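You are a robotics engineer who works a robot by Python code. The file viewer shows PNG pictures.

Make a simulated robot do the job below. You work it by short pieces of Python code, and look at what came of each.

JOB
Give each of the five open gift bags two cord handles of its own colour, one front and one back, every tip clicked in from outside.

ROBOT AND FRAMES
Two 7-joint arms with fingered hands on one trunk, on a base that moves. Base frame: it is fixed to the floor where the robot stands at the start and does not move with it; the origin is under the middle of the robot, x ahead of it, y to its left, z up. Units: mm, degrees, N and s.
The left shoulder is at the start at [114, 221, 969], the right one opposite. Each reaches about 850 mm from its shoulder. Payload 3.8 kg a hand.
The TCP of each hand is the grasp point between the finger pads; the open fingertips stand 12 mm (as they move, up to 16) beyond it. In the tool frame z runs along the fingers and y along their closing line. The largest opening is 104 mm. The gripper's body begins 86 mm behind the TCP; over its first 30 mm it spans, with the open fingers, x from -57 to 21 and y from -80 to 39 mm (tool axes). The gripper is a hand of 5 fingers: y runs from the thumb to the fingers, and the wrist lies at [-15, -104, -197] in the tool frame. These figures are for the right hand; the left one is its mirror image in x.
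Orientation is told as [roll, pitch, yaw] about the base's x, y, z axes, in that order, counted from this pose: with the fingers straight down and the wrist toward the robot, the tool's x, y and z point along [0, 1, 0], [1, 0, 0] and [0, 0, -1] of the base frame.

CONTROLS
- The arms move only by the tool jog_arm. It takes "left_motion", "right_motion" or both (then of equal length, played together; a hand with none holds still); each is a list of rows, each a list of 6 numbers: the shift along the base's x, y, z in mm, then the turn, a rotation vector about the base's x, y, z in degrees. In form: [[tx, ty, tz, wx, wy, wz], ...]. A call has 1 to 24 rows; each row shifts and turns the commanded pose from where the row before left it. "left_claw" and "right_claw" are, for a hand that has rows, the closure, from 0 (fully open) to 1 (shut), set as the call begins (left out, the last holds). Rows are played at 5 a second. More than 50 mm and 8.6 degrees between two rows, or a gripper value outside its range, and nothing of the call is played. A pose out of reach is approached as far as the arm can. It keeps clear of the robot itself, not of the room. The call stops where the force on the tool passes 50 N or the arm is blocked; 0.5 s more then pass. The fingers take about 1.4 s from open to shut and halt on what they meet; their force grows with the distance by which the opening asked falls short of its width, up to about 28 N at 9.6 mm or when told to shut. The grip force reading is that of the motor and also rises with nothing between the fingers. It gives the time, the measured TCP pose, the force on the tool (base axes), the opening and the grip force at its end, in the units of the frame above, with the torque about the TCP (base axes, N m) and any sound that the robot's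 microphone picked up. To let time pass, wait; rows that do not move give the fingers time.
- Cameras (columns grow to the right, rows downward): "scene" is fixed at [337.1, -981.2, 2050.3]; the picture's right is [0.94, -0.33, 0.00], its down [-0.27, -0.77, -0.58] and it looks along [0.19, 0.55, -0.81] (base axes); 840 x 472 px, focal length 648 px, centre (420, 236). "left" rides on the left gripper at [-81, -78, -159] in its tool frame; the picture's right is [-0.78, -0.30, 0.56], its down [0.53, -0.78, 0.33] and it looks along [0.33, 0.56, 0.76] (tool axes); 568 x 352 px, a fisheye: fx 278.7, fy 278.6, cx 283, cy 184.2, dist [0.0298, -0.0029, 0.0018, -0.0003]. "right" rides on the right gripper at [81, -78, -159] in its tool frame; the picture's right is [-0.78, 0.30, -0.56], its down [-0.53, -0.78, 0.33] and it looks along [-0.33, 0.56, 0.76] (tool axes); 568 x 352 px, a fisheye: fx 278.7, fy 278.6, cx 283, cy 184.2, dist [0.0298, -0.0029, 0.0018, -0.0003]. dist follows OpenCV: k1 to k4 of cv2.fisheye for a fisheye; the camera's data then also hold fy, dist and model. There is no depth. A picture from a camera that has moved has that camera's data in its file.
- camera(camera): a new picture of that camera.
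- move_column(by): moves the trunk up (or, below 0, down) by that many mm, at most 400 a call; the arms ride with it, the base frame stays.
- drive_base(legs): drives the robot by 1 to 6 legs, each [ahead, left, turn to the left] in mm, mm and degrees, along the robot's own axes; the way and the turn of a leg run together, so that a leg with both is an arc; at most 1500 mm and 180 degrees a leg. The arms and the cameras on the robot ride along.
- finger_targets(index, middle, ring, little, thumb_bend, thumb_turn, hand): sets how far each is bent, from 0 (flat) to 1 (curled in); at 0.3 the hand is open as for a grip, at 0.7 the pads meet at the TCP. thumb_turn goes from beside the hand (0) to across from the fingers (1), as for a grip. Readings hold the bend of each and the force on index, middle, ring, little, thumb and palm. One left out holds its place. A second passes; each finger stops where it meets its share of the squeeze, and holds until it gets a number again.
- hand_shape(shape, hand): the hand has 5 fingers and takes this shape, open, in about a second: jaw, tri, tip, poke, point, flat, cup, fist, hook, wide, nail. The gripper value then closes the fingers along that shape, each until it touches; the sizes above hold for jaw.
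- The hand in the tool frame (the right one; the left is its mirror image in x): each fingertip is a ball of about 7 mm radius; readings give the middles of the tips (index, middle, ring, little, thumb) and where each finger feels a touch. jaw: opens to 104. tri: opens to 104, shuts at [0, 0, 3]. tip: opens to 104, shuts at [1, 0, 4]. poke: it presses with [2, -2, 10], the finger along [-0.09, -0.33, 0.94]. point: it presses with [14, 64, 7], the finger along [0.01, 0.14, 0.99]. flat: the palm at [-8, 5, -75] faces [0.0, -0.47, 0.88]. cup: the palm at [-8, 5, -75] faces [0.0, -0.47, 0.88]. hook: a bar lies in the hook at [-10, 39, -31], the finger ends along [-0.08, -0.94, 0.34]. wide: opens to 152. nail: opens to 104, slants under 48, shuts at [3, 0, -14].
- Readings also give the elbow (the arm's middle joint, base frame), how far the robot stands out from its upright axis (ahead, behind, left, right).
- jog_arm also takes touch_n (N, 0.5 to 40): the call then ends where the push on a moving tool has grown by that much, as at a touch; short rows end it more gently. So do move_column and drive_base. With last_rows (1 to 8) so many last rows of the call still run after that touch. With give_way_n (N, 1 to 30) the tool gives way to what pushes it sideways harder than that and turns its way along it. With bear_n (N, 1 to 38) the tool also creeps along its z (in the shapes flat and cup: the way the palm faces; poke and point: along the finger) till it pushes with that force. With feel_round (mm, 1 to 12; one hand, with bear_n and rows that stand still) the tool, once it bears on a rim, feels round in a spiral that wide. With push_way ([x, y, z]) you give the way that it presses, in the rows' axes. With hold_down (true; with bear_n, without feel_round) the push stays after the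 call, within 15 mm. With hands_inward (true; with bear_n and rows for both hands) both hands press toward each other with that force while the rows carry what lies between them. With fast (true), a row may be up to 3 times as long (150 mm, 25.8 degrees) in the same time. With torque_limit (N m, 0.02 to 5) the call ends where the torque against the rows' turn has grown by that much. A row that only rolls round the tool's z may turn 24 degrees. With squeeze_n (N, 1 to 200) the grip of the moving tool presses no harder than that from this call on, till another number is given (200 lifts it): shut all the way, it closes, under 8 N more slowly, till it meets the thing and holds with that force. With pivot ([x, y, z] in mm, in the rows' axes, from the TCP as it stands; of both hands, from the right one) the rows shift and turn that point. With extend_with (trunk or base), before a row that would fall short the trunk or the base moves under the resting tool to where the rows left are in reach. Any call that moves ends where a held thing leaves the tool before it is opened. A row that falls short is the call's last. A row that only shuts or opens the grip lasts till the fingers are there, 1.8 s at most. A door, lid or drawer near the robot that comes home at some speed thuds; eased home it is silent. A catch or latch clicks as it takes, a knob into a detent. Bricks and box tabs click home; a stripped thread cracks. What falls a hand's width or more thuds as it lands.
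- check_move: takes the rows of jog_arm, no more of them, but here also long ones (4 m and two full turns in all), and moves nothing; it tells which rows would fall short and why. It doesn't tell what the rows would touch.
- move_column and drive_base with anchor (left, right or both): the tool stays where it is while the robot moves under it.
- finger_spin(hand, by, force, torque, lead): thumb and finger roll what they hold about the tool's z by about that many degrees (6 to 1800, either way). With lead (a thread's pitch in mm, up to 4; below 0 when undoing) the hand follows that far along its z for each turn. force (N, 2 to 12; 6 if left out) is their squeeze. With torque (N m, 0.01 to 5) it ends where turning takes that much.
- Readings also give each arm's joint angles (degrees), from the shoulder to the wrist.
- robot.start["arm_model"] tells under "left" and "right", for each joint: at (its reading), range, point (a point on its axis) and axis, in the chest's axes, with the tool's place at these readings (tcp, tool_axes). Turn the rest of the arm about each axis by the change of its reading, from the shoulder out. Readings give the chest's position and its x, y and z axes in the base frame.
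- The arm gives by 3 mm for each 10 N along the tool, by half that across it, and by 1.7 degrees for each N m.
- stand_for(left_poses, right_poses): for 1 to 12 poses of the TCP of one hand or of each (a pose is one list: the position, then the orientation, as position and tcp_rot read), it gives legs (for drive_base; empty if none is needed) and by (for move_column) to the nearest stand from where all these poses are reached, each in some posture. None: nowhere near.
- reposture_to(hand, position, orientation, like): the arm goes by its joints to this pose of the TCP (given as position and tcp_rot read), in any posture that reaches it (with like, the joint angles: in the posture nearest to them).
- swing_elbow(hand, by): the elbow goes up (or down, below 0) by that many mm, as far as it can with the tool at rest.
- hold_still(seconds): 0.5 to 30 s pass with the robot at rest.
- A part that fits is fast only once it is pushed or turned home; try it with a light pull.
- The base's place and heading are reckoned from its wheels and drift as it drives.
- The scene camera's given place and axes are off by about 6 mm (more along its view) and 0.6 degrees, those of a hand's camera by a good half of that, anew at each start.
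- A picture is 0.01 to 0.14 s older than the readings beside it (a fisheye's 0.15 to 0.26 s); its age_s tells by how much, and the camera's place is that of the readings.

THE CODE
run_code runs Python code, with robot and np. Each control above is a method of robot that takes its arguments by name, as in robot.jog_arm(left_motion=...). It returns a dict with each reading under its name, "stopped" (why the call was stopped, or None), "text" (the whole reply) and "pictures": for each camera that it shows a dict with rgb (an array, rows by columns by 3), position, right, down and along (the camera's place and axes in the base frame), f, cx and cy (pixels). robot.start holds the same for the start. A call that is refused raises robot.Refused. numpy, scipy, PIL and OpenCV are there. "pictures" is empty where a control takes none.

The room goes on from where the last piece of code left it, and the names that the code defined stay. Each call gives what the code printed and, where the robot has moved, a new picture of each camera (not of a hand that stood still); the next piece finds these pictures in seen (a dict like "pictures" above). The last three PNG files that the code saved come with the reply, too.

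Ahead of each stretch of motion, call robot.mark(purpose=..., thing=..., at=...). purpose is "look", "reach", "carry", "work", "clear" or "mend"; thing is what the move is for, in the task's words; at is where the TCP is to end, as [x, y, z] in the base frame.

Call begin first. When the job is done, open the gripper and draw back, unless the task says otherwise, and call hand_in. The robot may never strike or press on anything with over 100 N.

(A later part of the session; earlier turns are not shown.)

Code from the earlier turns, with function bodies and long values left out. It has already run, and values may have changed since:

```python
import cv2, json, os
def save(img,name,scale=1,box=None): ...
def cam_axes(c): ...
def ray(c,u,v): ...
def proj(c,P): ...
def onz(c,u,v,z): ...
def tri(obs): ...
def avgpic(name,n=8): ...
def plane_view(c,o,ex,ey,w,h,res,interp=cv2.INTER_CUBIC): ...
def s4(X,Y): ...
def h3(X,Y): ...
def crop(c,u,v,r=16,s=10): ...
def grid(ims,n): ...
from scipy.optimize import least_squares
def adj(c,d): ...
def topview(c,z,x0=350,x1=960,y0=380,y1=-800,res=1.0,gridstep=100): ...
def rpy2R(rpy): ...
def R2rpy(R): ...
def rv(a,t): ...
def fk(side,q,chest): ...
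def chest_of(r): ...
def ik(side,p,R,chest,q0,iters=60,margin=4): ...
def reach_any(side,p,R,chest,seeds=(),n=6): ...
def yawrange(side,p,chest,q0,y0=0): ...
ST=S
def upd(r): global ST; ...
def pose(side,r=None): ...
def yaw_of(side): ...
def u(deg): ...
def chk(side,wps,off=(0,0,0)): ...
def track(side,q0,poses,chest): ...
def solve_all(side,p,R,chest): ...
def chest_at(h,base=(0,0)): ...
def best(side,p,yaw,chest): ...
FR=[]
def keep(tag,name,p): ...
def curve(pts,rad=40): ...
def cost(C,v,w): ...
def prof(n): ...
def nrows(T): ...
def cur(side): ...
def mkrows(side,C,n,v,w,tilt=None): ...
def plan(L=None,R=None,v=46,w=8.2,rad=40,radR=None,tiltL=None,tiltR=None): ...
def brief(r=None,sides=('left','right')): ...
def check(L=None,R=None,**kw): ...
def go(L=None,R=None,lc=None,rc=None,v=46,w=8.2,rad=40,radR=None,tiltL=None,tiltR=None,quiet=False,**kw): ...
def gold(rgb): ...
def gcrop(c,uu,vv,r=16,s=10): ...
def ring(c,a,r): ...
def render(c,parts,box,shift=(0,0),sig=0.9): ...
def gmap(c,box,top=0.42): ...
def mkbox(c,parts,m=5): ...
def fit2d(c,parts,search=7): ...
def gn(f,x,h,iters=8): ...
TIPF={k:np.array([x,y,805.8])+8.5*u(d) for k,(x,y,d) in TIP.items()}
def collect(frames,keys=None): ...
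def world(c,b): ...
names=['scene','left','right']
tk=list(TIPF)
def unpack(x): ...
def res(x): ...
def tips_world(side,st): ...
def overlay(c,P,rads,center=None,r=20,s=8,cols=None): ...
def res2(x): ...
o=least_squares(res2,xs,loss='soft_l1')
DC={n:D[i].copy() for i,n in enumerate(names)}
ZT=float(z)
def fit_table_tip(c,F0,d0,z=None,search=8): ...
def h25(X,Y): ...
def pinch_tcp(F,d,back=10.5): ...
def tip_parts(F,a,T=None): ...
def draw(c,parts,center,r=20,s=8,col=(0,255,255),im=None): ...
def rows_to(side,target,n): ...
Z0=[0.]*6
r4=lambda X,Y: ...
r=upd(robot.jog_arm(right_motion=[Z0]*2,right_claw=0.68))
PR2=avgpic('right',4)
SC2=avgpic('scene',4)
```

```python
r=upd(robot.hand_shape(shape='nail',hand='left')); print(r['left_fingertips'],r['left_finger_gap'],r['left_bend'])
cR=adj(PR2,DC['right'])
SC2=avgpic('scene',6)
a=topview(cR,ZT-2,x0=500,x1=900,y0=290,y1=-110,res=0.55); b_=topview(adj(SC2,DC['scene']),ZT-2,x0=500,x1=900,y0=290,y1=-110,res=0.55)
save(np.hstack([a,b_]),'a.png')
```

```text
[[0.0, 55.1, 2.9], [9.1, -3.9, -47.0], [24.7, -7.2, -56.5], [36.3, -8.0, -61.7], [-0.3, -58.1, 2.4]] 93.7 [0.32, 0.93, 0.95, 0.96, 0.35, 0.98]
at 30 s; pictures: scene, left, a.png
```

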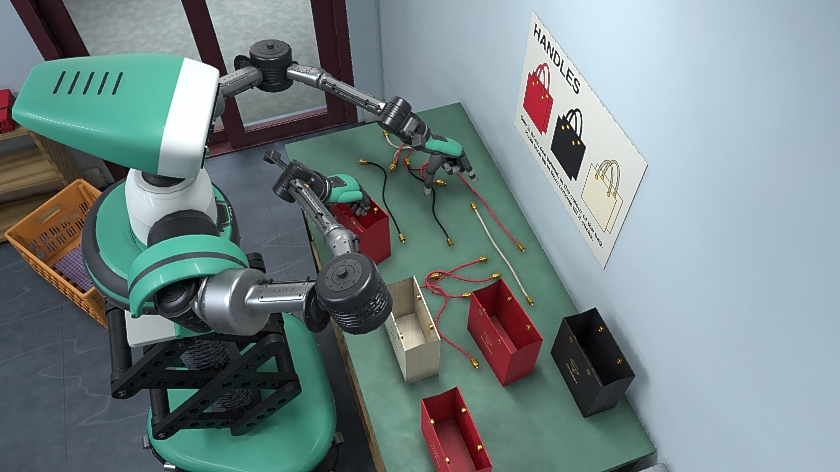

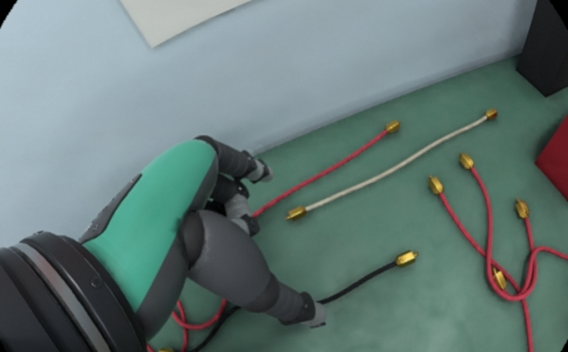

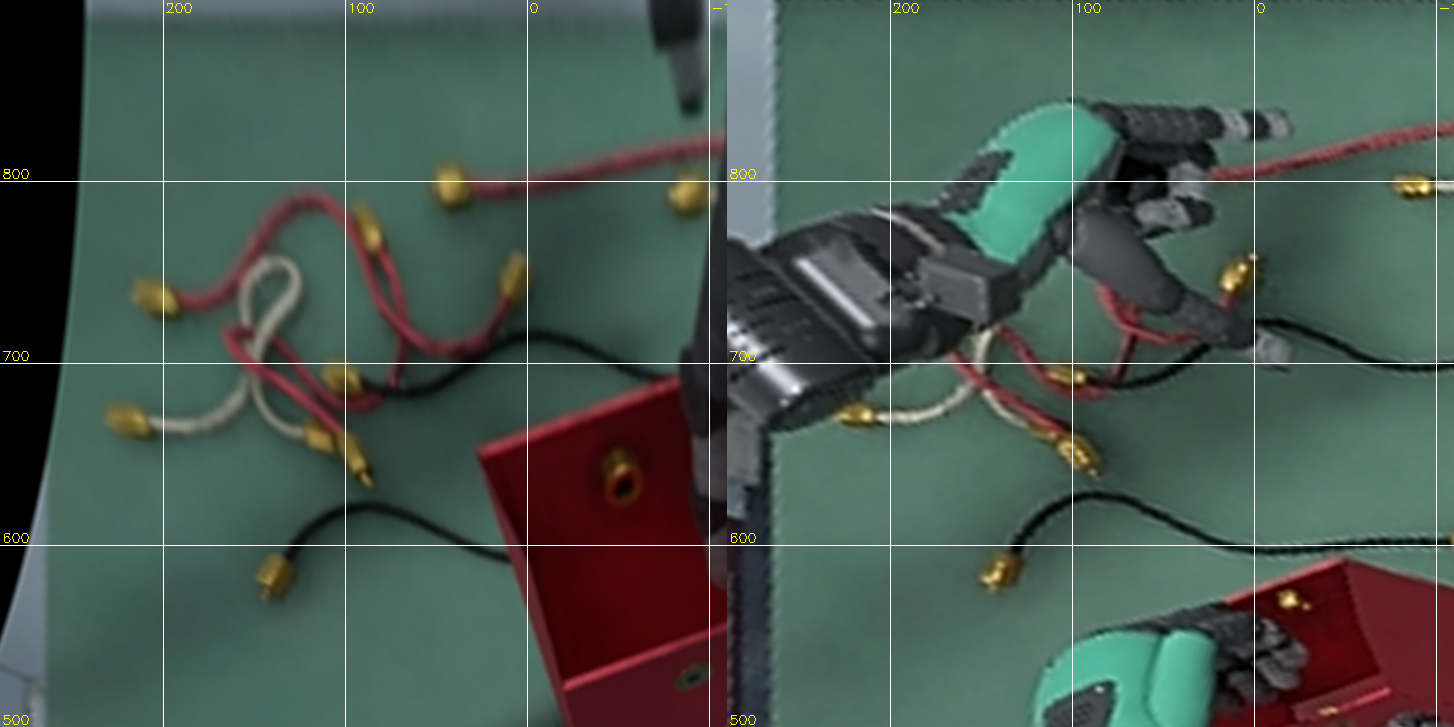

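```python
F,d,q=fit_table_tip(adj(SC2,DC['scene']),[756,2],-25); print(F,d,q)
F2,d2,q2=fit_table_tip(cR,[756,2],-25); print(F2,d2,q2)
TL=(-15,0)
robot.mark(purpose='reach',thing='tip of a red cord',at=[746,7,812])
Lw=[[746,7,850,62]]
print(check(Lw+[[746,7,810,62]],tiltL=TL))
r=go(Lw,lc=0.78,tiltL=TL); print(r['left_fingertips'],r['left_bend'])
PL=keep('hov2','left',avgpic('left',5)); PR=keep('hov2','right',avgpic('right',5))
cL=adj(PL,DC['left']); print(fit_table_tip(cL,F,d))
save(np.hstack([crop(PL,280,225,60,6),crop(PR,310,90,45,8)]),'a.png')
```

```text
[753.35192404   1.60731296 808.87862898] -41.1764261292116 0.9331430092722951
[749.57337386   3.19335339 808.87862898] -25.1440124565463 0.9582972837830812
(10, 'every row is in reach')
t 31.9 stopped: None | sound: []
  left [745.7, 6.0, 849.2] [-15.2, 0.1, 62.5] F [0.7, 0.2, -0.8] gap 23.4 grip 0.1 ff [0.0, 0.0, 0.0, 0.0, 0.0, 0.0] q [83, 26, -82, 84, 36, -96, 123] elb [439, 203, 1047]
[[-2.1, 17.9, -14.3], [9.1, -3.9, -47.0], [25.5, -6.7, -55.0], [35.6, -8.0, -62.1], [-1.8, -19.5, -15.2]] [0.72, 0.93, 0.95, 0.96, 0.5, 1.0]
(array([754.47376439,   4.76651873, 808.87862898]), np.float64(-33.34118393832479), np.float64(0.800089505498532))
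at 32 s; pictures: scene, left, a.png
```

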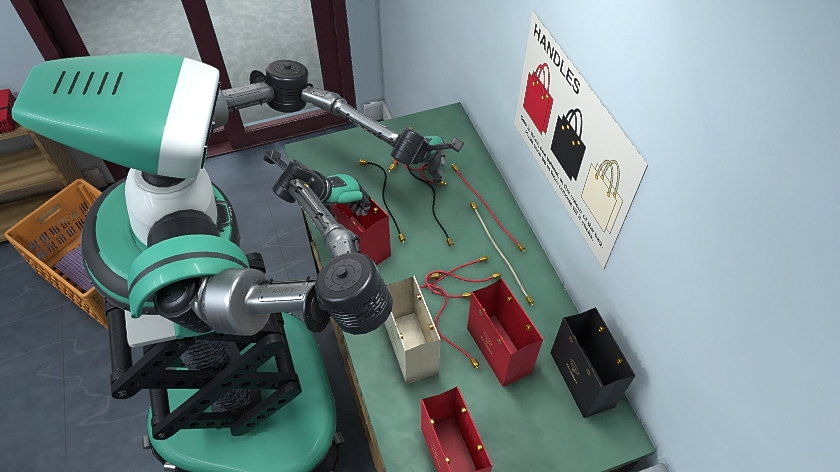

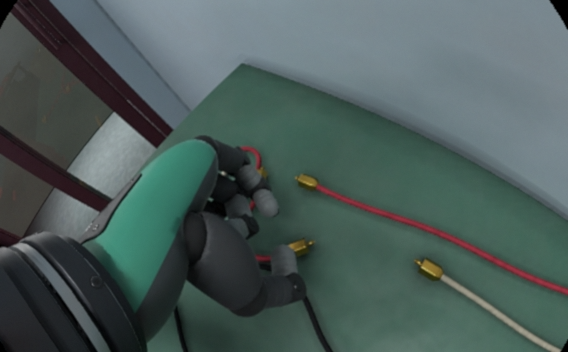

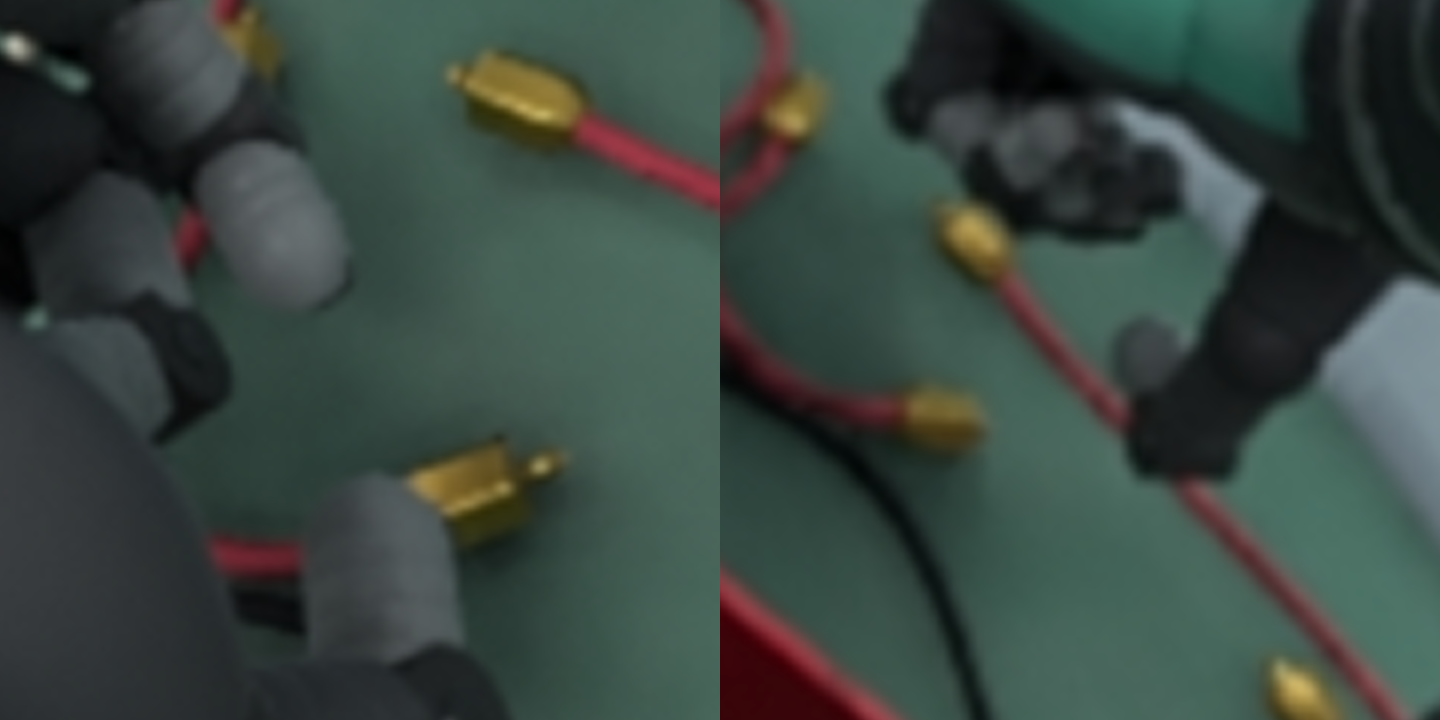

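```python
cR=adj(PR,DC['right']); p,R=pose('left')
for nm,a,b_ in[('thumb IP',(293,290),(323.1,99.5)),('thumb tip',(220+378/6,165+540/6),(265+(1150-720)/8,45+355/8))]:
    P,e=tri([(cL,a),(cR,b_)]); print(nm,((P-p)@R).round(1),e)
SC2=avgpic('scene',6)
save(np.hstack([crop(PL,260,250,90,4),crop(SC2,436,165,30,12)]),'a.png')
OB2=collect([len(FR)-2],['red3_a','crm2_a']); print([(k,sh) for i,k,uv,q,sh in OB2])
```

```text
thumb IP [ -3.2 -42.1 -17.5] [[0.5, 0.5], [-0.1, -0.3]]
thumb tip [ -4.1 -20.1 -15.5] [[2.2, 2.4], [-0.3, -1.3]]
[('red3_a', array([-1.03062144, -0.37355878])), ('crm2_a', array([-0.5339058, -1.9765563]))]
at 32 s; pictures: a.png
```

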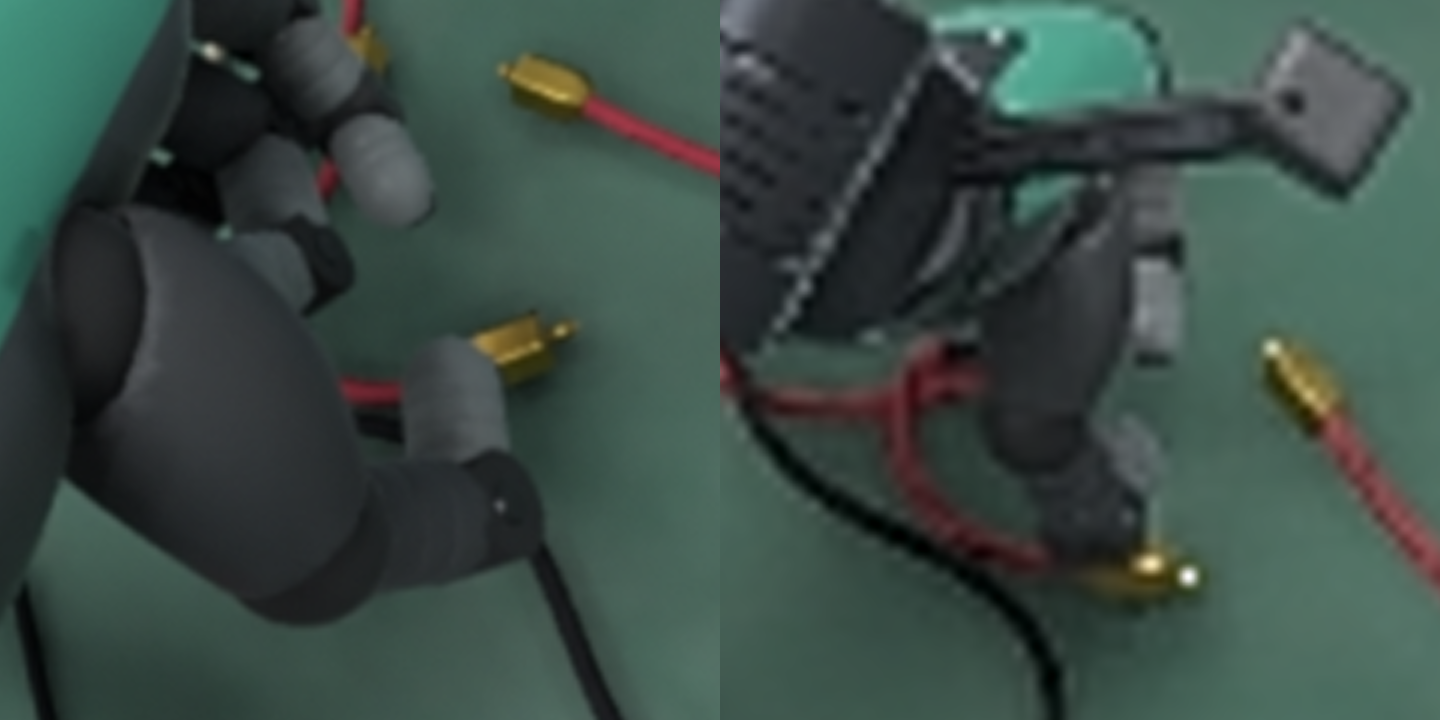

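```python
print([(i,f['tag'],f['name']) for i,f in enumerate(FR)])
still=['red3_a','red3_b','crm2_a','crm2_b','red4_a','red4_b','red5_a','red5_b','red6_b']
OB=collect(range(0,13))+collect([13,14,15,16],still)
OB=[o_ for o_ in OB if not(o_[0]>=10 and o_[1]=='red2_b' and o_[0]!=12)]
nF=len(FR)
def res(x):
    D,z,b,XY,E=unpack(x); cams=[]
    for i,fr in enumerate(FR[:nF]):
        c=adj(fr['pic'],D[names.index(fr['name'])]+E[i])
        if fr['tag'] not in('start','col'): c=world(c,b)
        cams.append(c)
    r=[(proj(cams[i],[*XY[tk.index(k)],z])-uv)/0.25 for i,k,uv,q,sh in OB]
    r+=[D[0,:3]/np.array([5,5,9]),D[0,3:]/0.6,D[1:,:3].ravel()/3,D[1:,3:].ravel()/0.35,b/np.array([2,2,.5,0.2]),(E/np.array([.5,.5,.7,.1,.1,.1])).ravel(),[(z-808.2)/0.8]]
    return np.concatenate(r)
xs=np.concatenate([o.x[:23+2*len(tk)],np.zeros(6*nF)])
o=least_squares(res2,xs,loss='soft_l1',max_nfev=25)
D,z,b,XY,E=unpack(o.x)
print(len(OB),D.round(2),z.round(1),b.round(2),'rms px',np.sqrt(np.mean(o.fun[:2*len(OB)]**2))*0.25,o.fun[-10:].round(1))
print(E.round(2))
DC={n:D[i].copy() for i,n in enumerate(names)}; ZT=float(z)
for k,xy in zip(tk,XY): TIPF[k]=np.array([*xy,z])
def greymask(c,box):
    x0,y0,x1,y1=box; a=c['rgb'][y0:y1,x0:x1].astype(float); mx=a.max(-1); mn=a.min(-1)
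    g=((mx-mn)/(mx+10)<0.16).astype(np.uint8)
    g=cv2.morphologyEx(g,cv2.MORPH_OPEN,np.ones((4,4),np.uint8))
    return cv2.dilate(g,np.ones((5,5),np.uint8))
def fit_table_tip(c,F0,d0,z=None,search=8,dds=(0,-20,20)):
    z=ZT if z is None else z
    F0=np.array([F0[0],F0[1],z]); r=fit2d(c,tip_parts(F0,u(d0)),search)
    F0=onz(c,*(proj(c,F0)+r[0]),z); box=mkbox(c,tip_parts(F0,u(d0)),7); G=gmap(c,box)
    fish=c.get('model')=='fisheye'; sig=0.9 if fish else 0.6
    Wt=cv2.dilate((render(c,tip_parts(F0,u(d0)),box)>0.05).astype(np.uint8),np.ones((9,9)))
    if fish: Wt=Wt*(1-greymask(c,box))
    mk=lambda x:tip_parts(np.array([x[0],x[1],z])+9*u(x[2]),u(x[2]))
    C=F0-9*u(d0); best=None
    for dd in dds:
        f=lambda x:((x[3]*render(c,mk(x),box,sig=sig)-G)*Wt).ravel()
        x=gn(f,[C[0],C[1],d0+dd,1],[.3,.3,2,.05],12); e=(f(x)**2).sum()
        if best is None or e<best[0]: best=(e,x)
    e,x=best; return np.array([x[0],x[1],z])+9*u(x[2]),float(x[2]),float(1-e/((G*Wt)**2).sum())
cL=adj(PL,DC['left']); F,d,q=fit_table_tip(cL,[754,4],-30); print(F,d,q)
print(fit_table_tip(adj(PR,DC['right']),[754,4],-30))
save(draw(cL,tip_parts(F,u(d)),proj(cL,F-5*u(d)),22,10),'a.png')
```

```text
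[(0, 'start', 'left'), (1, 'col', 'left'), (2, 'start', 'right'), (3, 'col', 'right'), (4, 'drive', 'left'), (5, 'drive', 'right'), (6, 'hov1', 'left'), (7, 'hov1', 'right'), (8, 'start', 'scene'), (9, 'hov1', 'scene'), (10, 'low1', 'left'), (11, 'low1', 'right'), (12, 'touch1', 'left'), (13, 'grip1', 'left'), (14, 'grip1', 'right'), (15, 'hov2', 'left'), (16, 'hov2', 'right')]
178 [[ 3.42 -2.46  7.84  0.31  0.07 -0.11]
 [-0.04 -0.75 -2.32 -0.21  0.08  0.13]
 [-0.16  2.37  1.97  0.1   0.28 -0.28]] 807.6 [ 0.7   0.23 -0.16 -0.01] rms px 0.41944929116084045 [ 0.3 -1.2 -1.1 -0.8 -2.   0.8 -0.3  0.5  0.8  0.3]
[[ 0.01  0.19  0.43 -0.15 -0.02 -0.02]
 [-0.17 -0.04 -3.01  0.15 -0.   -0.19]
 [-0.12 -0.07  0.79 -0.05  0.06  0.04]
 [ 0.49  0.06 -2.96  0.17  0.27  0.07]
 [ 0.05  0.06  0.59 -0.02 -0.05 -0.14]
 [ 0.11  0.12 -0.11 -0.04 -0.   -0.04]
 [ 0.56 -0.05  1.53 -0.03  0.05  0.04]
 [ 0.11  0.1   2.22 -0.19 -0.03 -0.02]
 [-0.04 -0.06  0.08  0.04 -0.06 -0.  ]
 [-0.04 -0.02 -0.04  0.04 -0.08 -0.01]
 [-0.53 -0.27 -0.21  0.03 -0.07  0.  ]
 [ 0.03 -0.58  0.07  0.04 -0.06 -0.  ]
 [-0.17  0.06 -0.64 -0.03 -0.01  0.04]
 [ 0.66  0.55 -0.94 -0.06  0.1   0.02]
 [ 0.13 -0.19 -0.13  0.1   0.03 -0.02]
 [ 0.19  0.75  0.02 -0.03  0.07  0.17]
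 [ 0.07 -0.27  0.    0.11  0.03 -0.04]]
[752.63957455   6.10145376 807.64301113] -30.100685545221896 0.9826926823012232
(array([751.53816921,   5.00135143, 807.64301113]), -22.268454883832497, 0.9431843952656321)
at 32 s; pictures: a.png
```

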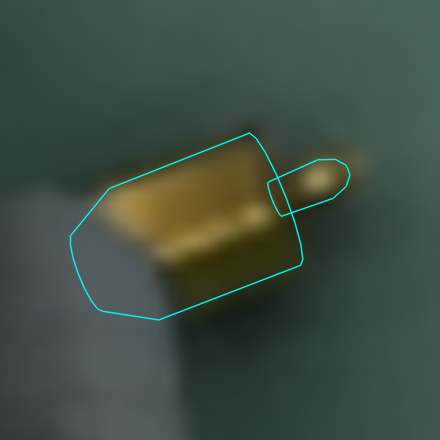

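```python
TL=(0,0)
r=go([[743.1,12.5,825,60],[743.1,12.5,802,60]],tiltL=TL,v=15,w=6,rad=10)
r=upd(robot.jog_arm(left_motion=[Z0]*6,bear_n=3)); print(r['text'][:900])
PL=keep('touch2','left',avgpic('left',4)); PR=avgpic('right',4)
cL=adj(PL,DC['left']); F,d,q=fit_table_tip(cL,F,d); print(F,d,q)
p,R=pose('left'); print('face in tool',((F-p)@R).round(1))
save(np.hstack([crop(PL,275,230,45,8),crop(PR,300,105,45,8)]),'a.png')
```

```text
t 33.5 stopped: None | sound: []
  left [743.8, 12.5, 802.6] [0.1, 0.0, 59.9] F [-0.9, 1.4, -0.2] gap 23.5 grip 0.1 ff [0.0, 0.0, 0.0, 0.0, 0.0, 0.0] q [83, 18, -85, 68, 41, -97, 110] elb [447, 159, 1043]
clock: 35.1
left_position: [744.0, 12.9, 794.6]
left_tcp_rot: [0.0, 0.0, 59.9]
left_wrist_force: [0.3, 0.8, 0.0]
left_mean force: [0.23, -0.08, 0.13]
left_ft_torque: [-0.01, -0.04, -0.01]
left_finger_gap: 23.5
left_grasp_force: 0.0
left_shape: nail
left_bend: [0.72, 0.93, 0.95, 0.96, 0.5, 1.0]
left_finger forces: [0.1, 0.1, 0.0, 0.0, 0.0, 0.0]
left_fingertips: [[-3.9, 19.2, -14.2], [9.1, -3.9, -47.0], [25.5, -6.7, -55.0], [37.1, -7.7, -61.5], [-1.8, -19.5, -15.2]]
left_joint angles: [82.0, 17.4, -85.3, 67.1, 40.2, -95.9, 110.2]
left_elbow: [449.8, 160.4, 1039.9]
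right_position: [472.7, -102.5, 939.5]
right_tcp_rot: [0.3, -0.1, 23.9]
right_wrist_force: [0.8, -0.7, 0.7]
right_mean force: [0.17, -0.3, 0.05]
right_ft_torque: [0.0, -0.02, -0.02]
right_finger_gap: 33.5
right_grasp_force: 0.0
right_shape: jaw
right_bend: [0.57, 0.57, 0.58, 0.57, 0.58, 1.0]
right_finger forces: [0.0, 0.0, 0.0, 0
[753.65376089   3.48793135 807.64301113] -32.3209453309612 0.9743678355099712
face in tool [-13.1  -3.3 -13. ]
at 35 s; pictures: scene, left, a.png
```

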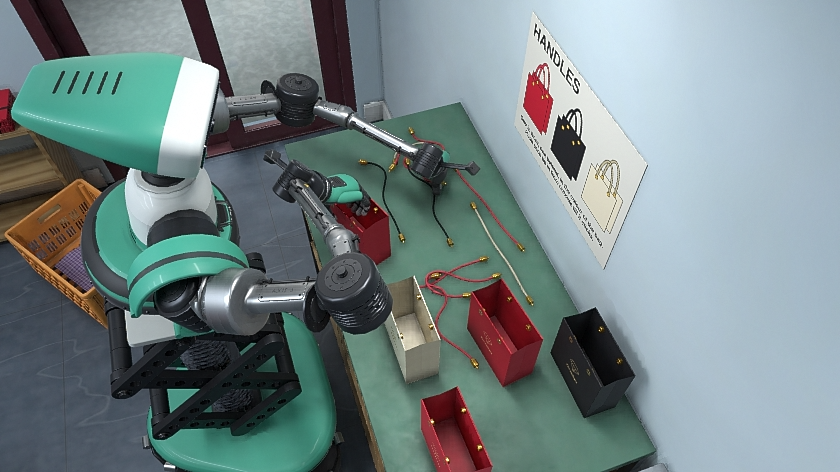

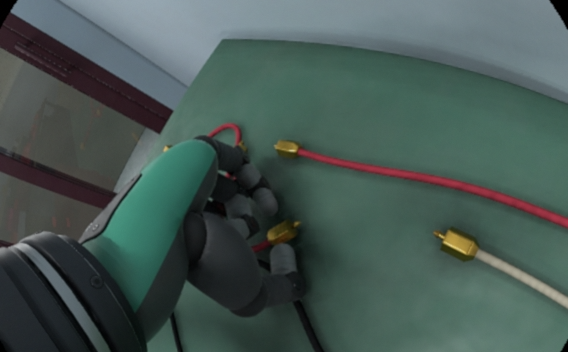

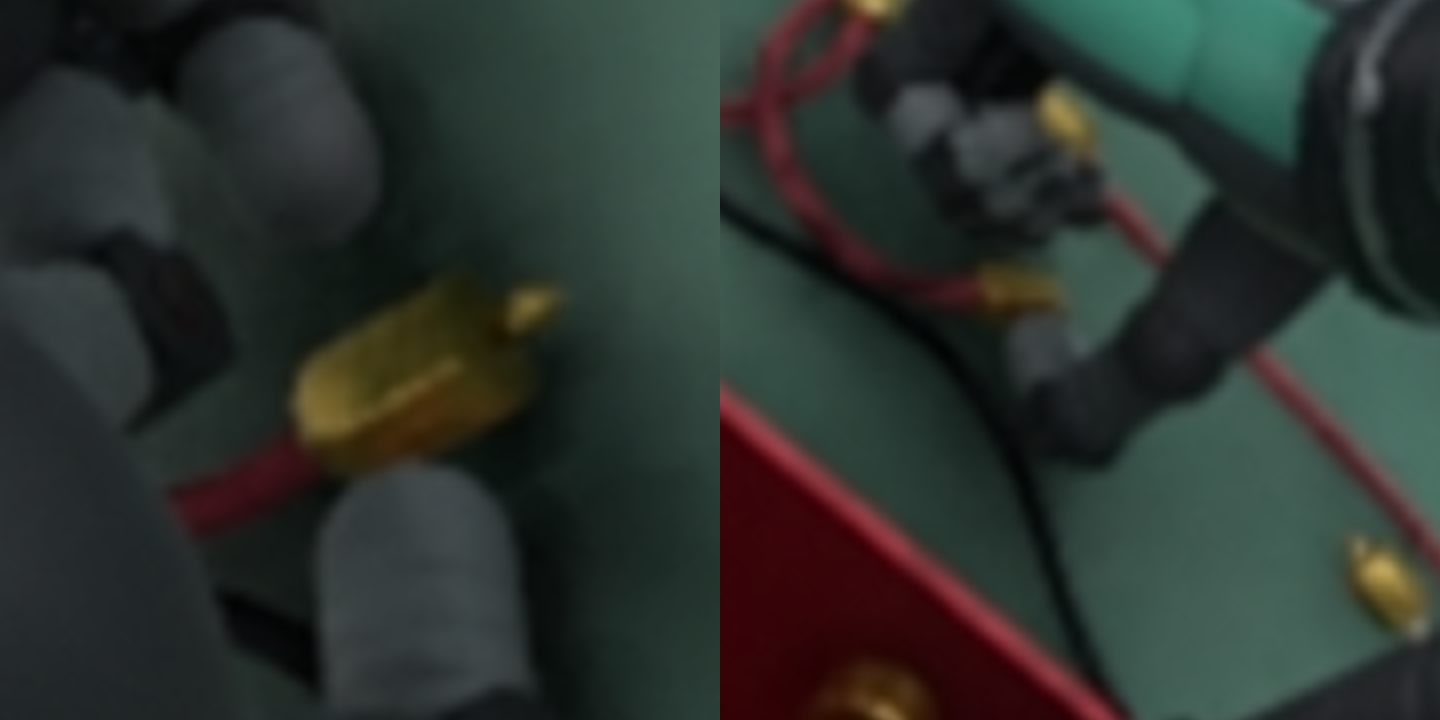

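```python
r=upd(robot.jog_arm(left_motion=[Z0]*6,bear_n=3)); brief(r,('left',)); print(r.get('left_mean force'))
if r['left_mean force'][2]>1.0 or r['left_wrist_force'][2]>1.8 or max(r['left_finger forces'])>0.6:
    r=upd(robot.jog_arm(left_motion=[Z0]*4,left_claw=1,squeeze_n=5,bear_n=3)); brief(r,('left',)); print(r['left_fingertips'],r.get('left_touch'),r.get('left_mean force'))
PL=avgpic('left',4); PR=avgpic('right',4)
cL=adj(PL,DC['left']); F,d,q=fit_table_tip(cL,F,d); print(F,d,q)
p,R=pose('left'); print('face in tool',((F-p)@R).round(1))
save(np.hstack([crop(PL,275,230,45,8),crop(PR,300,105,45,8)]),'a.png')
```

```text
t 36.8 stopped: None | sound: []
  left [743.5, 11.3, 793.3] [0.0, -0.1, 59.9] F [-0.3, 0.2, 4.6] gap 23.1 grip 0.0 ff [3.5, 0.0, 0.0, 0.0, 0.8, 0.2] q [82, 17, -85, 67, 40, -96, 110] elb [448, 159, 1040]
[-0.38, 0.36, 2.28]
t 38.1 stopped: None | sound: []
  left [744.0, 13.2, 793.2] [0.0, -0.1, 59.9] F [-0.2, -1.1, 1.5] gap 10.2 grip 5.0 ff [5.9, 0.0, 0.0, 0.0, 3.6, 0.1] q [82, 17, -85, 67, 40, -96, 110] elb [448, 159, 1040]
[[-3.4, 11.2, -14.0], [9.3, -3.7, -52.3], [25.5, -7.0, -58.7], [36.0, -8.0, -65.6], [-2.6, -13.8, -15.7]] [[-4.2, 9.1, -11.0], None, None, None, [-3.5, -7.8, -12.8]] [0.56, 0.48, 2.54]
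[752.43661971   7.11028374 807.64301113] -34.06361988365038 0.9762378130440602
face in tool [-10.4  -1.  -14.4]
at 38 s; pictures: scene, left, a.png
```

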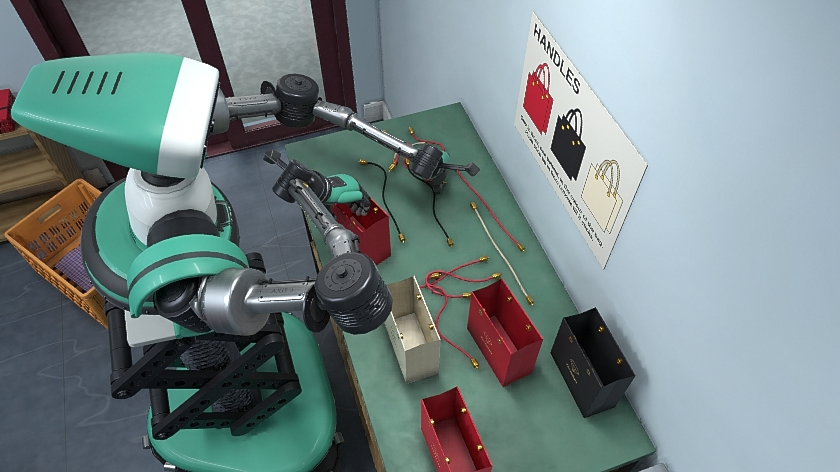

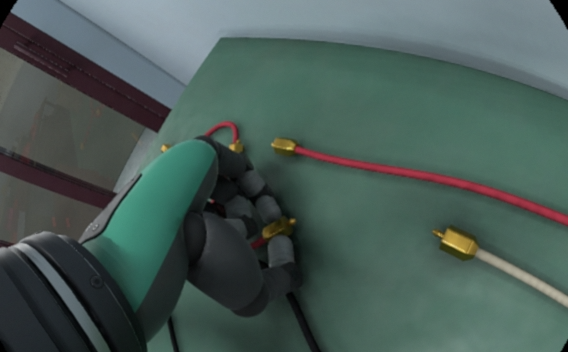

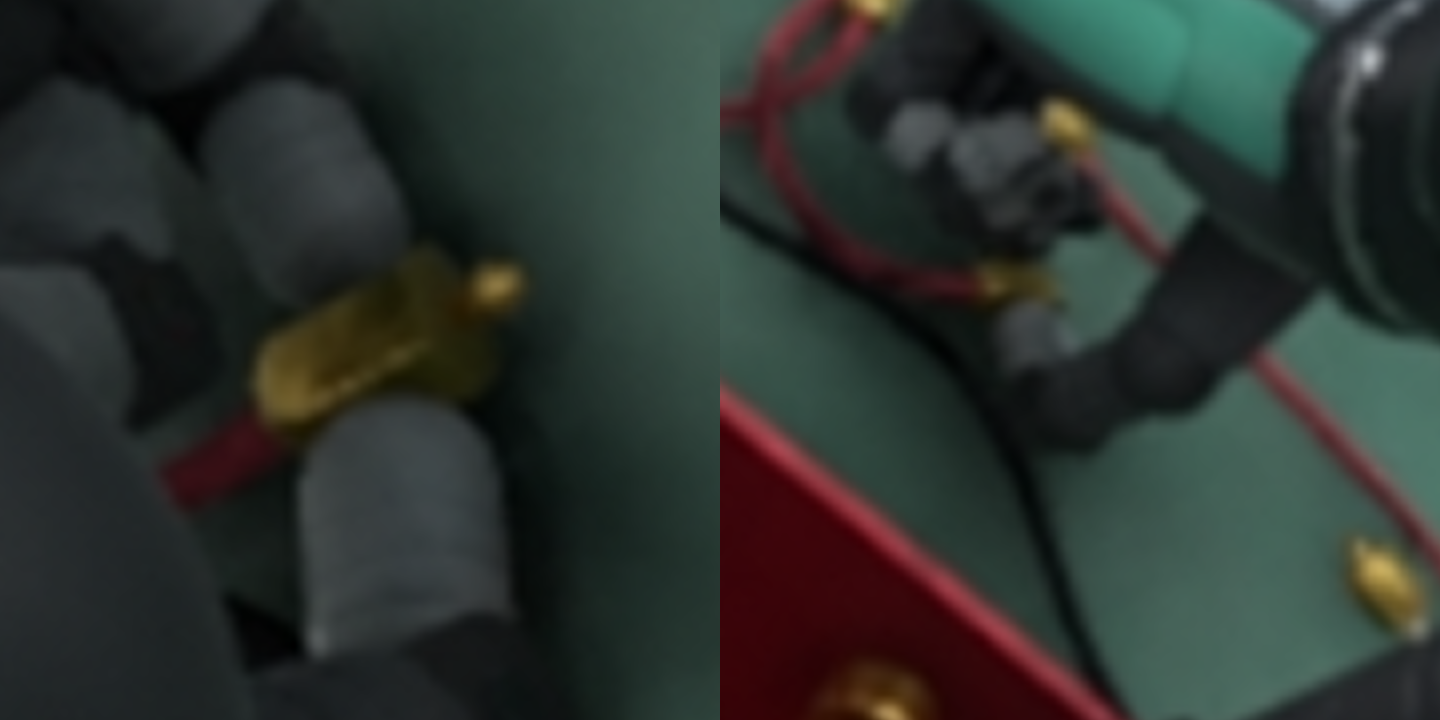

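```python
sh=4.2*u(150)
r=upd(robot.jog_arm(left_motion=[[0,0,0.8,0,0,0],Z0,[sh[0]/2,sh[1]/2,0,0,0,0],[sh[0]/2,sh[1]/2,0,0,0,0]],left_claw=0.8)); brief(r,('left',))
r=upd(robot.jog_arm(left_motion=[Z0]*4,bear_n=3)); brief(r,('left',))
PL=avgpic('left',3); cL=adj(PL,DC['left']); F,d,q=fit_table_tip(cL,F,d,z=806); p,R=pose('left'); print(F,d,q,'face in tool',((F-p)@R).round(1))
save(crop(PL,275,230,45,8),'a.png')
```

```text
t 40.0 stopped: None | sound: []
  left [739.3, 14.7, 792.3] [0.1, 0.0, 59.9] F [0.0, -0.5, 0.8] gap 20.1 grip 0.1 ff [1.0, 0.0, 0.0, 0.0, 0.1, 0.1] q [82, 18, -85, 69, 40, -96, 111] elb [446, 163, 1038]
t 41.0 stopped: None | sound: []
  left [739.2, 14.4, 792.6] [0.0, -0.1, 59.9] F [0.1, -1.2, 1.8] gap 20.8 grip 0.2 ff [2.7, 0.1, 0.1, 0.0, 0.0, 0.0] q [82, 18, -85, 69, 40, -96, 111] elb [446, 164, 1040]
[751.73322195   7.24556016 806.        ] -33.10668220195835 0.9545893172899821 face in tool [-14.4   0.1 -13.4]
at 41 s; pictures: scene, left, a.png
```

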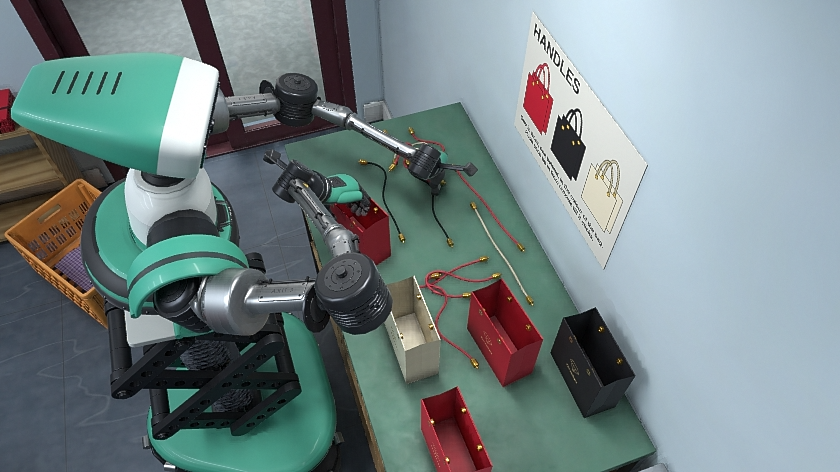

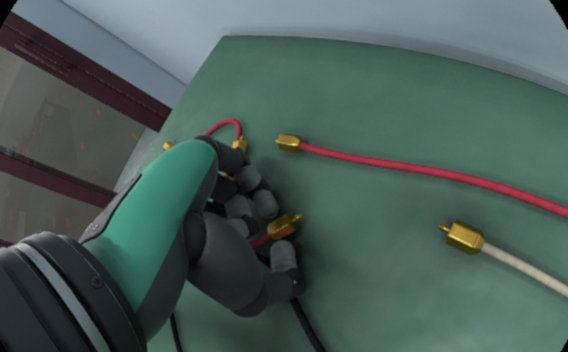

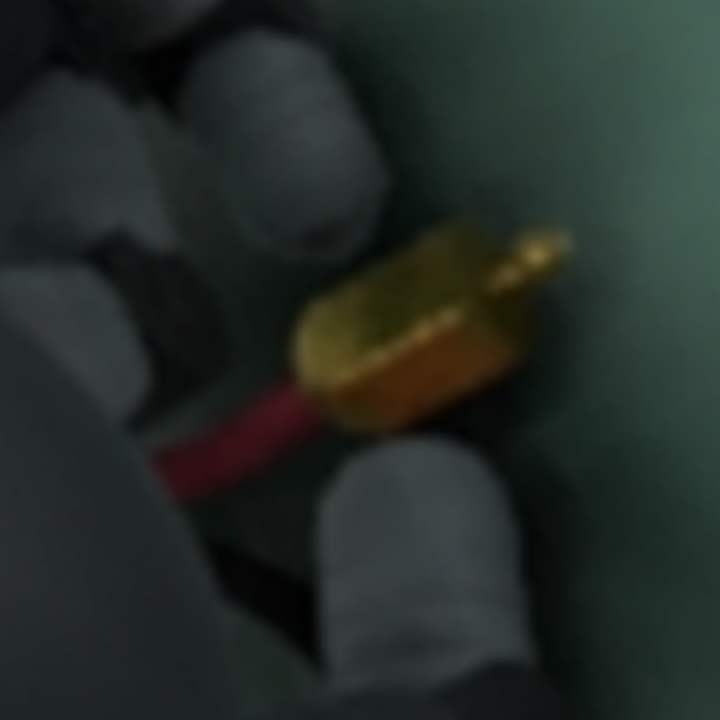

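```python
sh=-0.8*u(150)
r=upd(robot.jog_arm(left_motion=[[sh[0],sh[1],0,0,0,-2.5]]+[Z0]*3,left_claw=1,squeeze_n=5,bear_n=3)); brief(r,('left',)); print(r['left_fingertips'],r.get('left_touch'))
if r['left_finger_gap']>7:
    robot.mark(purpose='carry',thing='red cord to the red gift bag',at=[560,-60,920])
    r=upd(robot.jog_arm(left_motion=[[0,0,8,0,0,0]]*5)); brief(r,('left',)); print(r['left_fingertips'],r.get('left_touch'))
PL=avgpic('left',4); PR=avgpic('right',4)
save(np.hstack([crop(PL,275,230,45,8),crop(PR,305,90,45,8)]),'a.png')
```

```text
t 42.3 stopped: None | sound: []
  left [739.5, 14.7, 792.3] [0.0, -0.1, 57.4] F [0.1, 0.5, 2.9] gap 10.8 grip 5.7 ff [5.1, 0.1, 0.0, 0.0, 3.4, 0.0] q [82, 19, -86, 70, 39, -95, 109] elb [446, 171, 1037]
[[-3.4, 11.3, -15.3], [7.9, -4.1, -52.5], [25.4, -7.0, -60.1], [36.0, -8.3, -66.1], [-2.4, -12.7, -16.0]] [[-3.6, 9.0, -11.8], None, None, None, [-2.8, -8.3, -13.6]]
t 43.7 stopped: None | sound: []
  left [740.0, 14.8, 832.2] [-0.1, -0.1, 57.3] F [-0.1, 0.0, -0.4] gap 8.6 grip 5.1 ff [3.5, 0.0, 0.0, 0.1, 3.5, 0.1] q [84, 21, -83, 73, 41, -99, 108] elb [448, 174, 1055]
[[-3.7, 9.6, -13.8], [8.0, -3.1, -56.9], [25.5, -6.5, -64.2], [36.9, -6.4, -69.2], [-2.6, -13.2, -14.6]] [[-2.6, 5.0, -13.5], None, None, None, [-2.9, -7.1, -13.3]]
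at 44 s; pictures: scene, left, a.png
```

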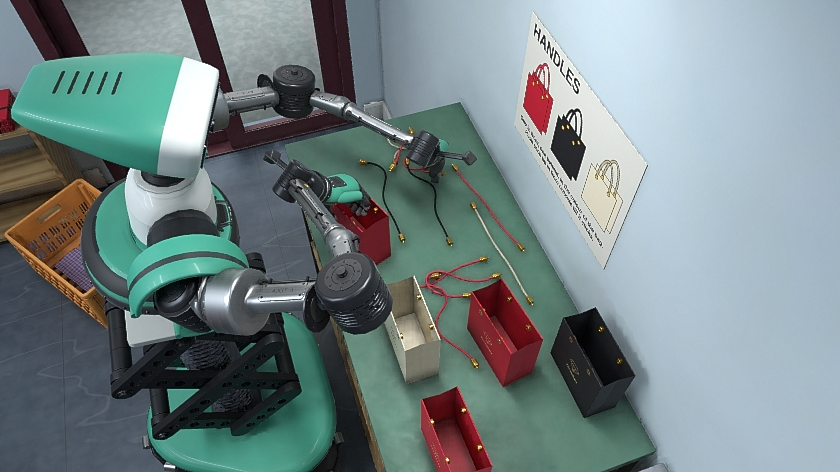

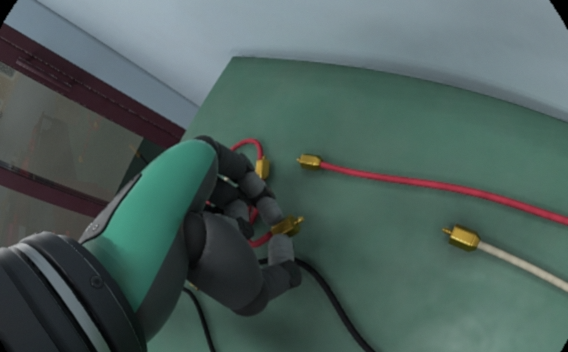

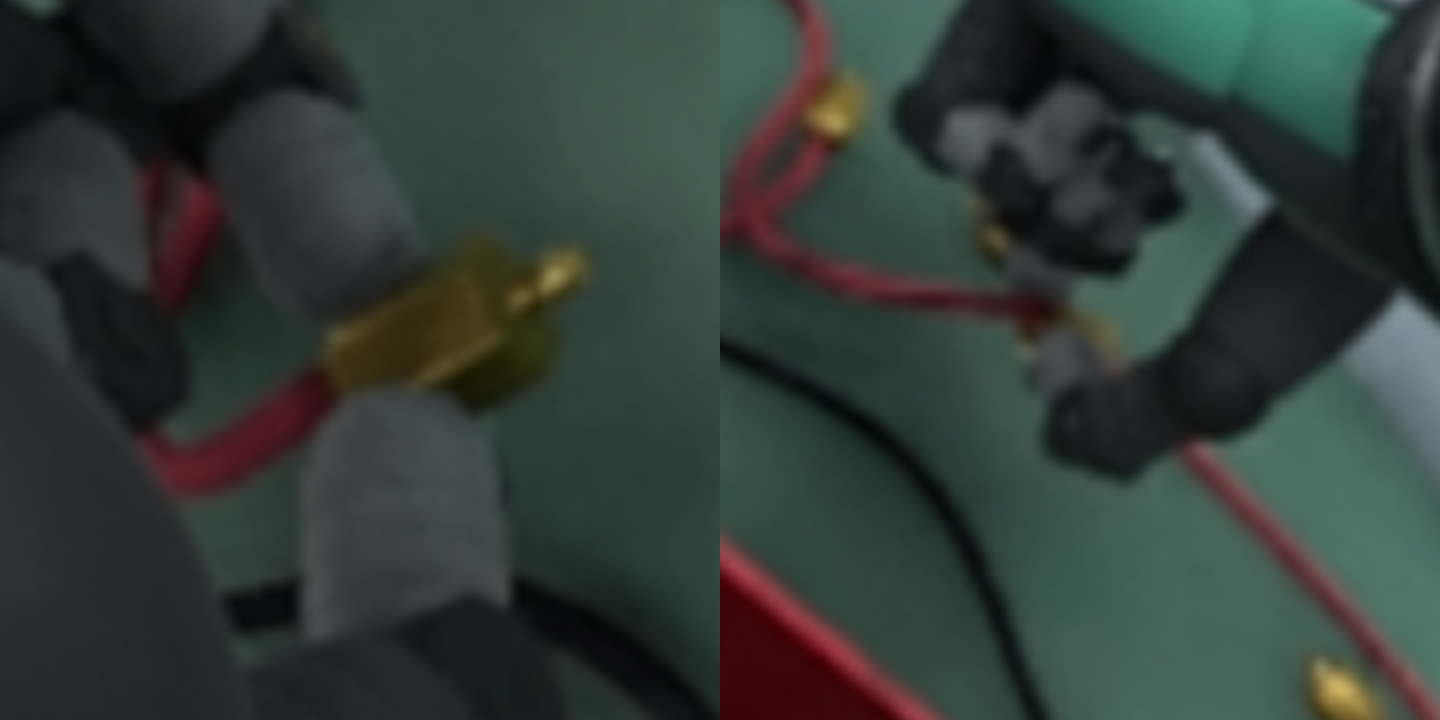

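```python
def fit_inhand(c,st=None,x0=None,show=False):
    st=st or ST; p,R=pose('left',st)
    ft=np.array(st['left_fingertips']); ctr=np.array([-3.0,-1.2,-13.8])
    def geo(x):
        a=np.array([-np.cos(np.radians(x[4]))*np.cos(np.radians(x[3])),np.cos(np.radians(x[4]))*np.sin(np.radians(x[3])),-np.sin(np.radians(x[4]))])
        return ctr+np.array([0,x[1],x[2]])+x[0]*a,a      # x: ahead, dy, dz, yaw (to index side), pitch (up)
    def mk(x):
        F,a=geo(x); return tip_parts(p+R@F,R@a)
    x0=np.array([10.5,0,0,0,0,1.]) if x0 is None else x0
    box=mkbox(c,mk(x0),9); G=gmap(c,box); Wt=1-greymask(c,box)
    Wt=Wt*cv2.dilate((render(c,mk(x0),box)>0.05).astype(np.uint8),np.ones((13,13)))
    f=lambda x:np.concatenate([((x[5]*render(c,mk(x),box)-G)*Wt).ravel()/0.35,[x[1]/0.7,x[2]/0.7,x[3]/5,x[4]/7]])
    x=gn(f,x0,[.3,.3,.3,2,2,.05],15); F,a=geo(x)
    return F,a,x,mk(x)
cL=adj(PL,DC['left']); Fh,ah,x,parts=fit_inhand(cL); print(Fh.round(1),ah.round(3),x.round(1))
save(draw(cL,parts,np.array([285,228]),22,10),'a.png')
robot.mark(purpose='carry',thing='red gift bag and its cord to the work place',at=[510,-155,940])
r=upd(robot.jog_arm(right_motion=[Z0]*2,right_claw=1,squeeze_n=10)); brief(r); print(r['right_fingertips'],r.get('right_touch'))
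CS=np.array([530,-128,0.]); N=48
hp=CS-33*u(N)+6*u(N+90)
Rw=[[472.8,-103,950,24],[hp[0],hp[1],950,N+5],[hp[0],hp[1],941,N+5]]
Lw=[[742,40,920,50],[735,110,1105,20],[500,75,1105,-25]]
print(check(Lw,Rw))
```

```text
[-16.4  -2.3 -11. ] [-0.996  0.024  0.086] [13.4 -1.4  1.6  1.4 -4.9  0.9]
t 45.6 stopped: None | sound: []
  left [740.3, 14.8, 831.9] [-0.2, -0.1, 57.4] F [-0.5, 0.7, 0.0] gap 8.6 grip 5.2 ff [3.4, 0.0, 0.0, 0.0, 3.6, 0.0] q [84, 21, -83, 73, 41, -99, 108] elb [448, 174, 1055]
  right [472.8, -102.6, 939.5] [0.2, -0.1, 23.9] F [0.2, -0.2, -0.9] gap 1.6 grip 10.0 ff [5.6, 1.3, 1.5, 0.1, 8.2, 0.0] q [-58, 147, 75, 138, 62, -70, 90] elb [416, -477, 1215]
[[7.1, 6.1, 4.5], [-10.3, 5.6, 3.0], [-27.0, 3.8, -0.5], [-43.3, 3.1, -12.1], [-0.2, -7.9, 1.3]] [[6.0, 0.7, 4.7], [-9.9, -0.6, 2.9], [-26.7, -2.4, 0.1], None, [-0.1, -2.2, 2.8]]
(13, 'every row is in reach')
at 46 s; pictures: scene, right, a.png
```

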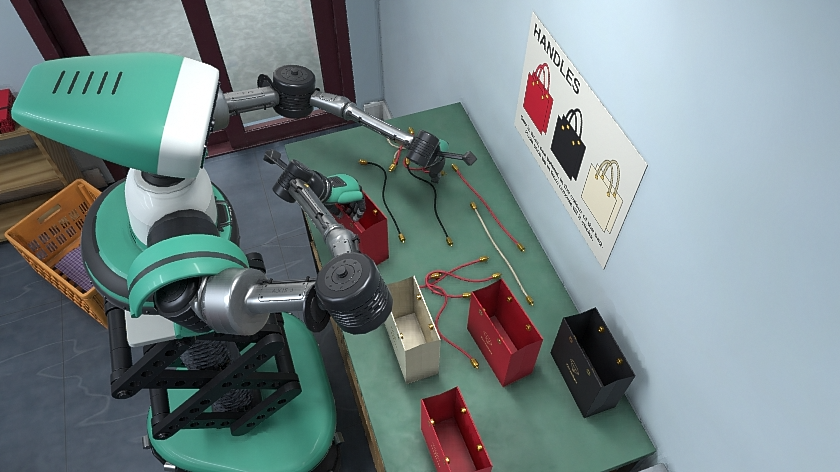

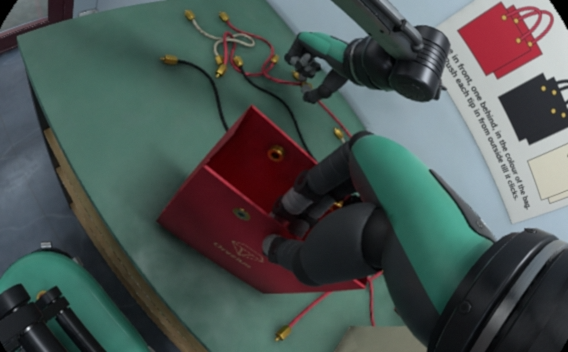

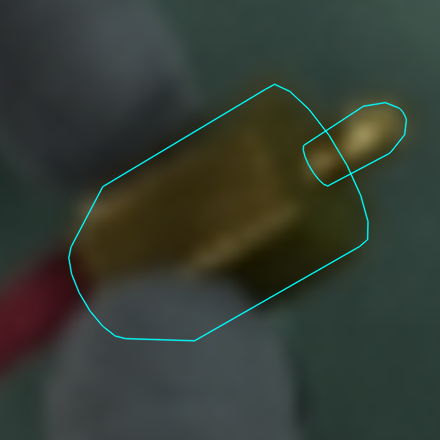

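```python
r=go(Lw,Rw,v=38,rad=60,radR=8)
print(r['left_fingertips'],r.get('left_touch'),r.get('right_touch'))
```

```text
t 49.2 stopped: None | sound: []
  left [500.7, 74.5, 1104.0] [0.2, 0.1, -24.9] F [-0.1, 0.4, -1.4] gap 7.0 grip 5.2 ff [3.9, 0.0, 0.0, 0.0, 4.1, 0.0] q [99, 77, -52, 134, 96, -86, 34] elb [265, 380, 1146]
  right [501.4, -150.2, 941.3] [0.1, -0.3, 52.9] F [-0.8, -0.1, 3.3] gap 0.0 grip 9.8 ff [5.7, 1.6, 0.6, 0.1, 9.5, 0.0] q [-48, 131, 61, 134, 80, -41, 38] elb [357, -544, 1224]
[[-4.0, 10.3, -12.9], [8.0, -3.1, -56.9], [24.3, -5.4, -64.1], [36.9, -6.4, -69.2], [-1.9, -12.0, -14.9]] [[-4.0, 5.5, -11.7], None, None, None, [-3.1, -6.5, -13.2]] [[6.7, 0.2, 2.8], [-10.9, -1.4, 2.2], [-26.3, -2.9, -0.9], None, [-1.1, -2.2, 3.2]]
at 49 s; pictures: scene, right, left
```

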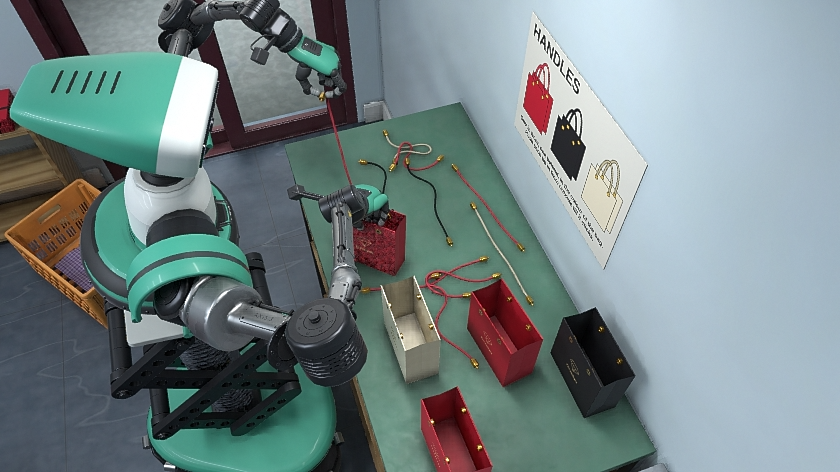

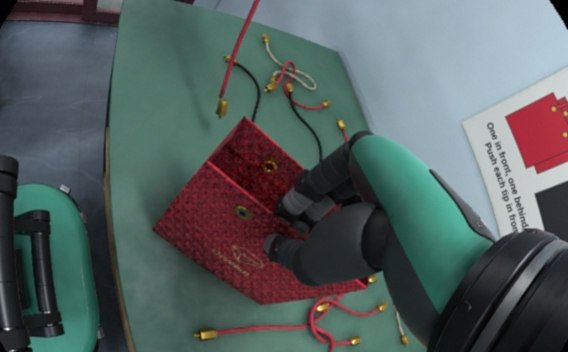

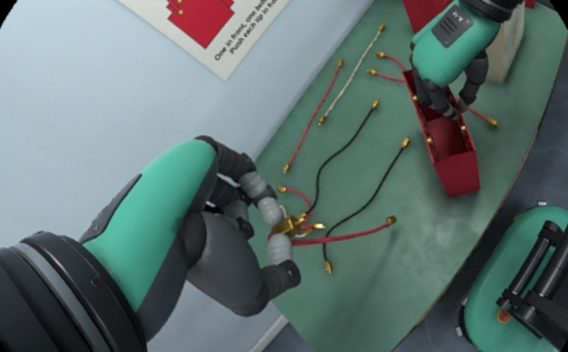

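```python
PL=avgpic('left',4); PR=avgpic('right',4)
save(np.hstack([crop(PL,285,228,30,12),crop(PL,435,130,72,5)]),'a.png')
save(np.hstack([crop(PR,250,180,90,4),crop(PR,225,105,30,12)]),'b.png')
cL=adj(PL,DC['left']); cR=adj(PR,DC['right'])
print(tri([(cL,(391,220)),(cR,(222,108))]))
```

```text
(array([529.46620675,  12.5238833 , 848.2538605 ]), [[-0.4, -0.6], [-0.9, -0.2]])
at 52 s; pictures: a.png, b.png
```

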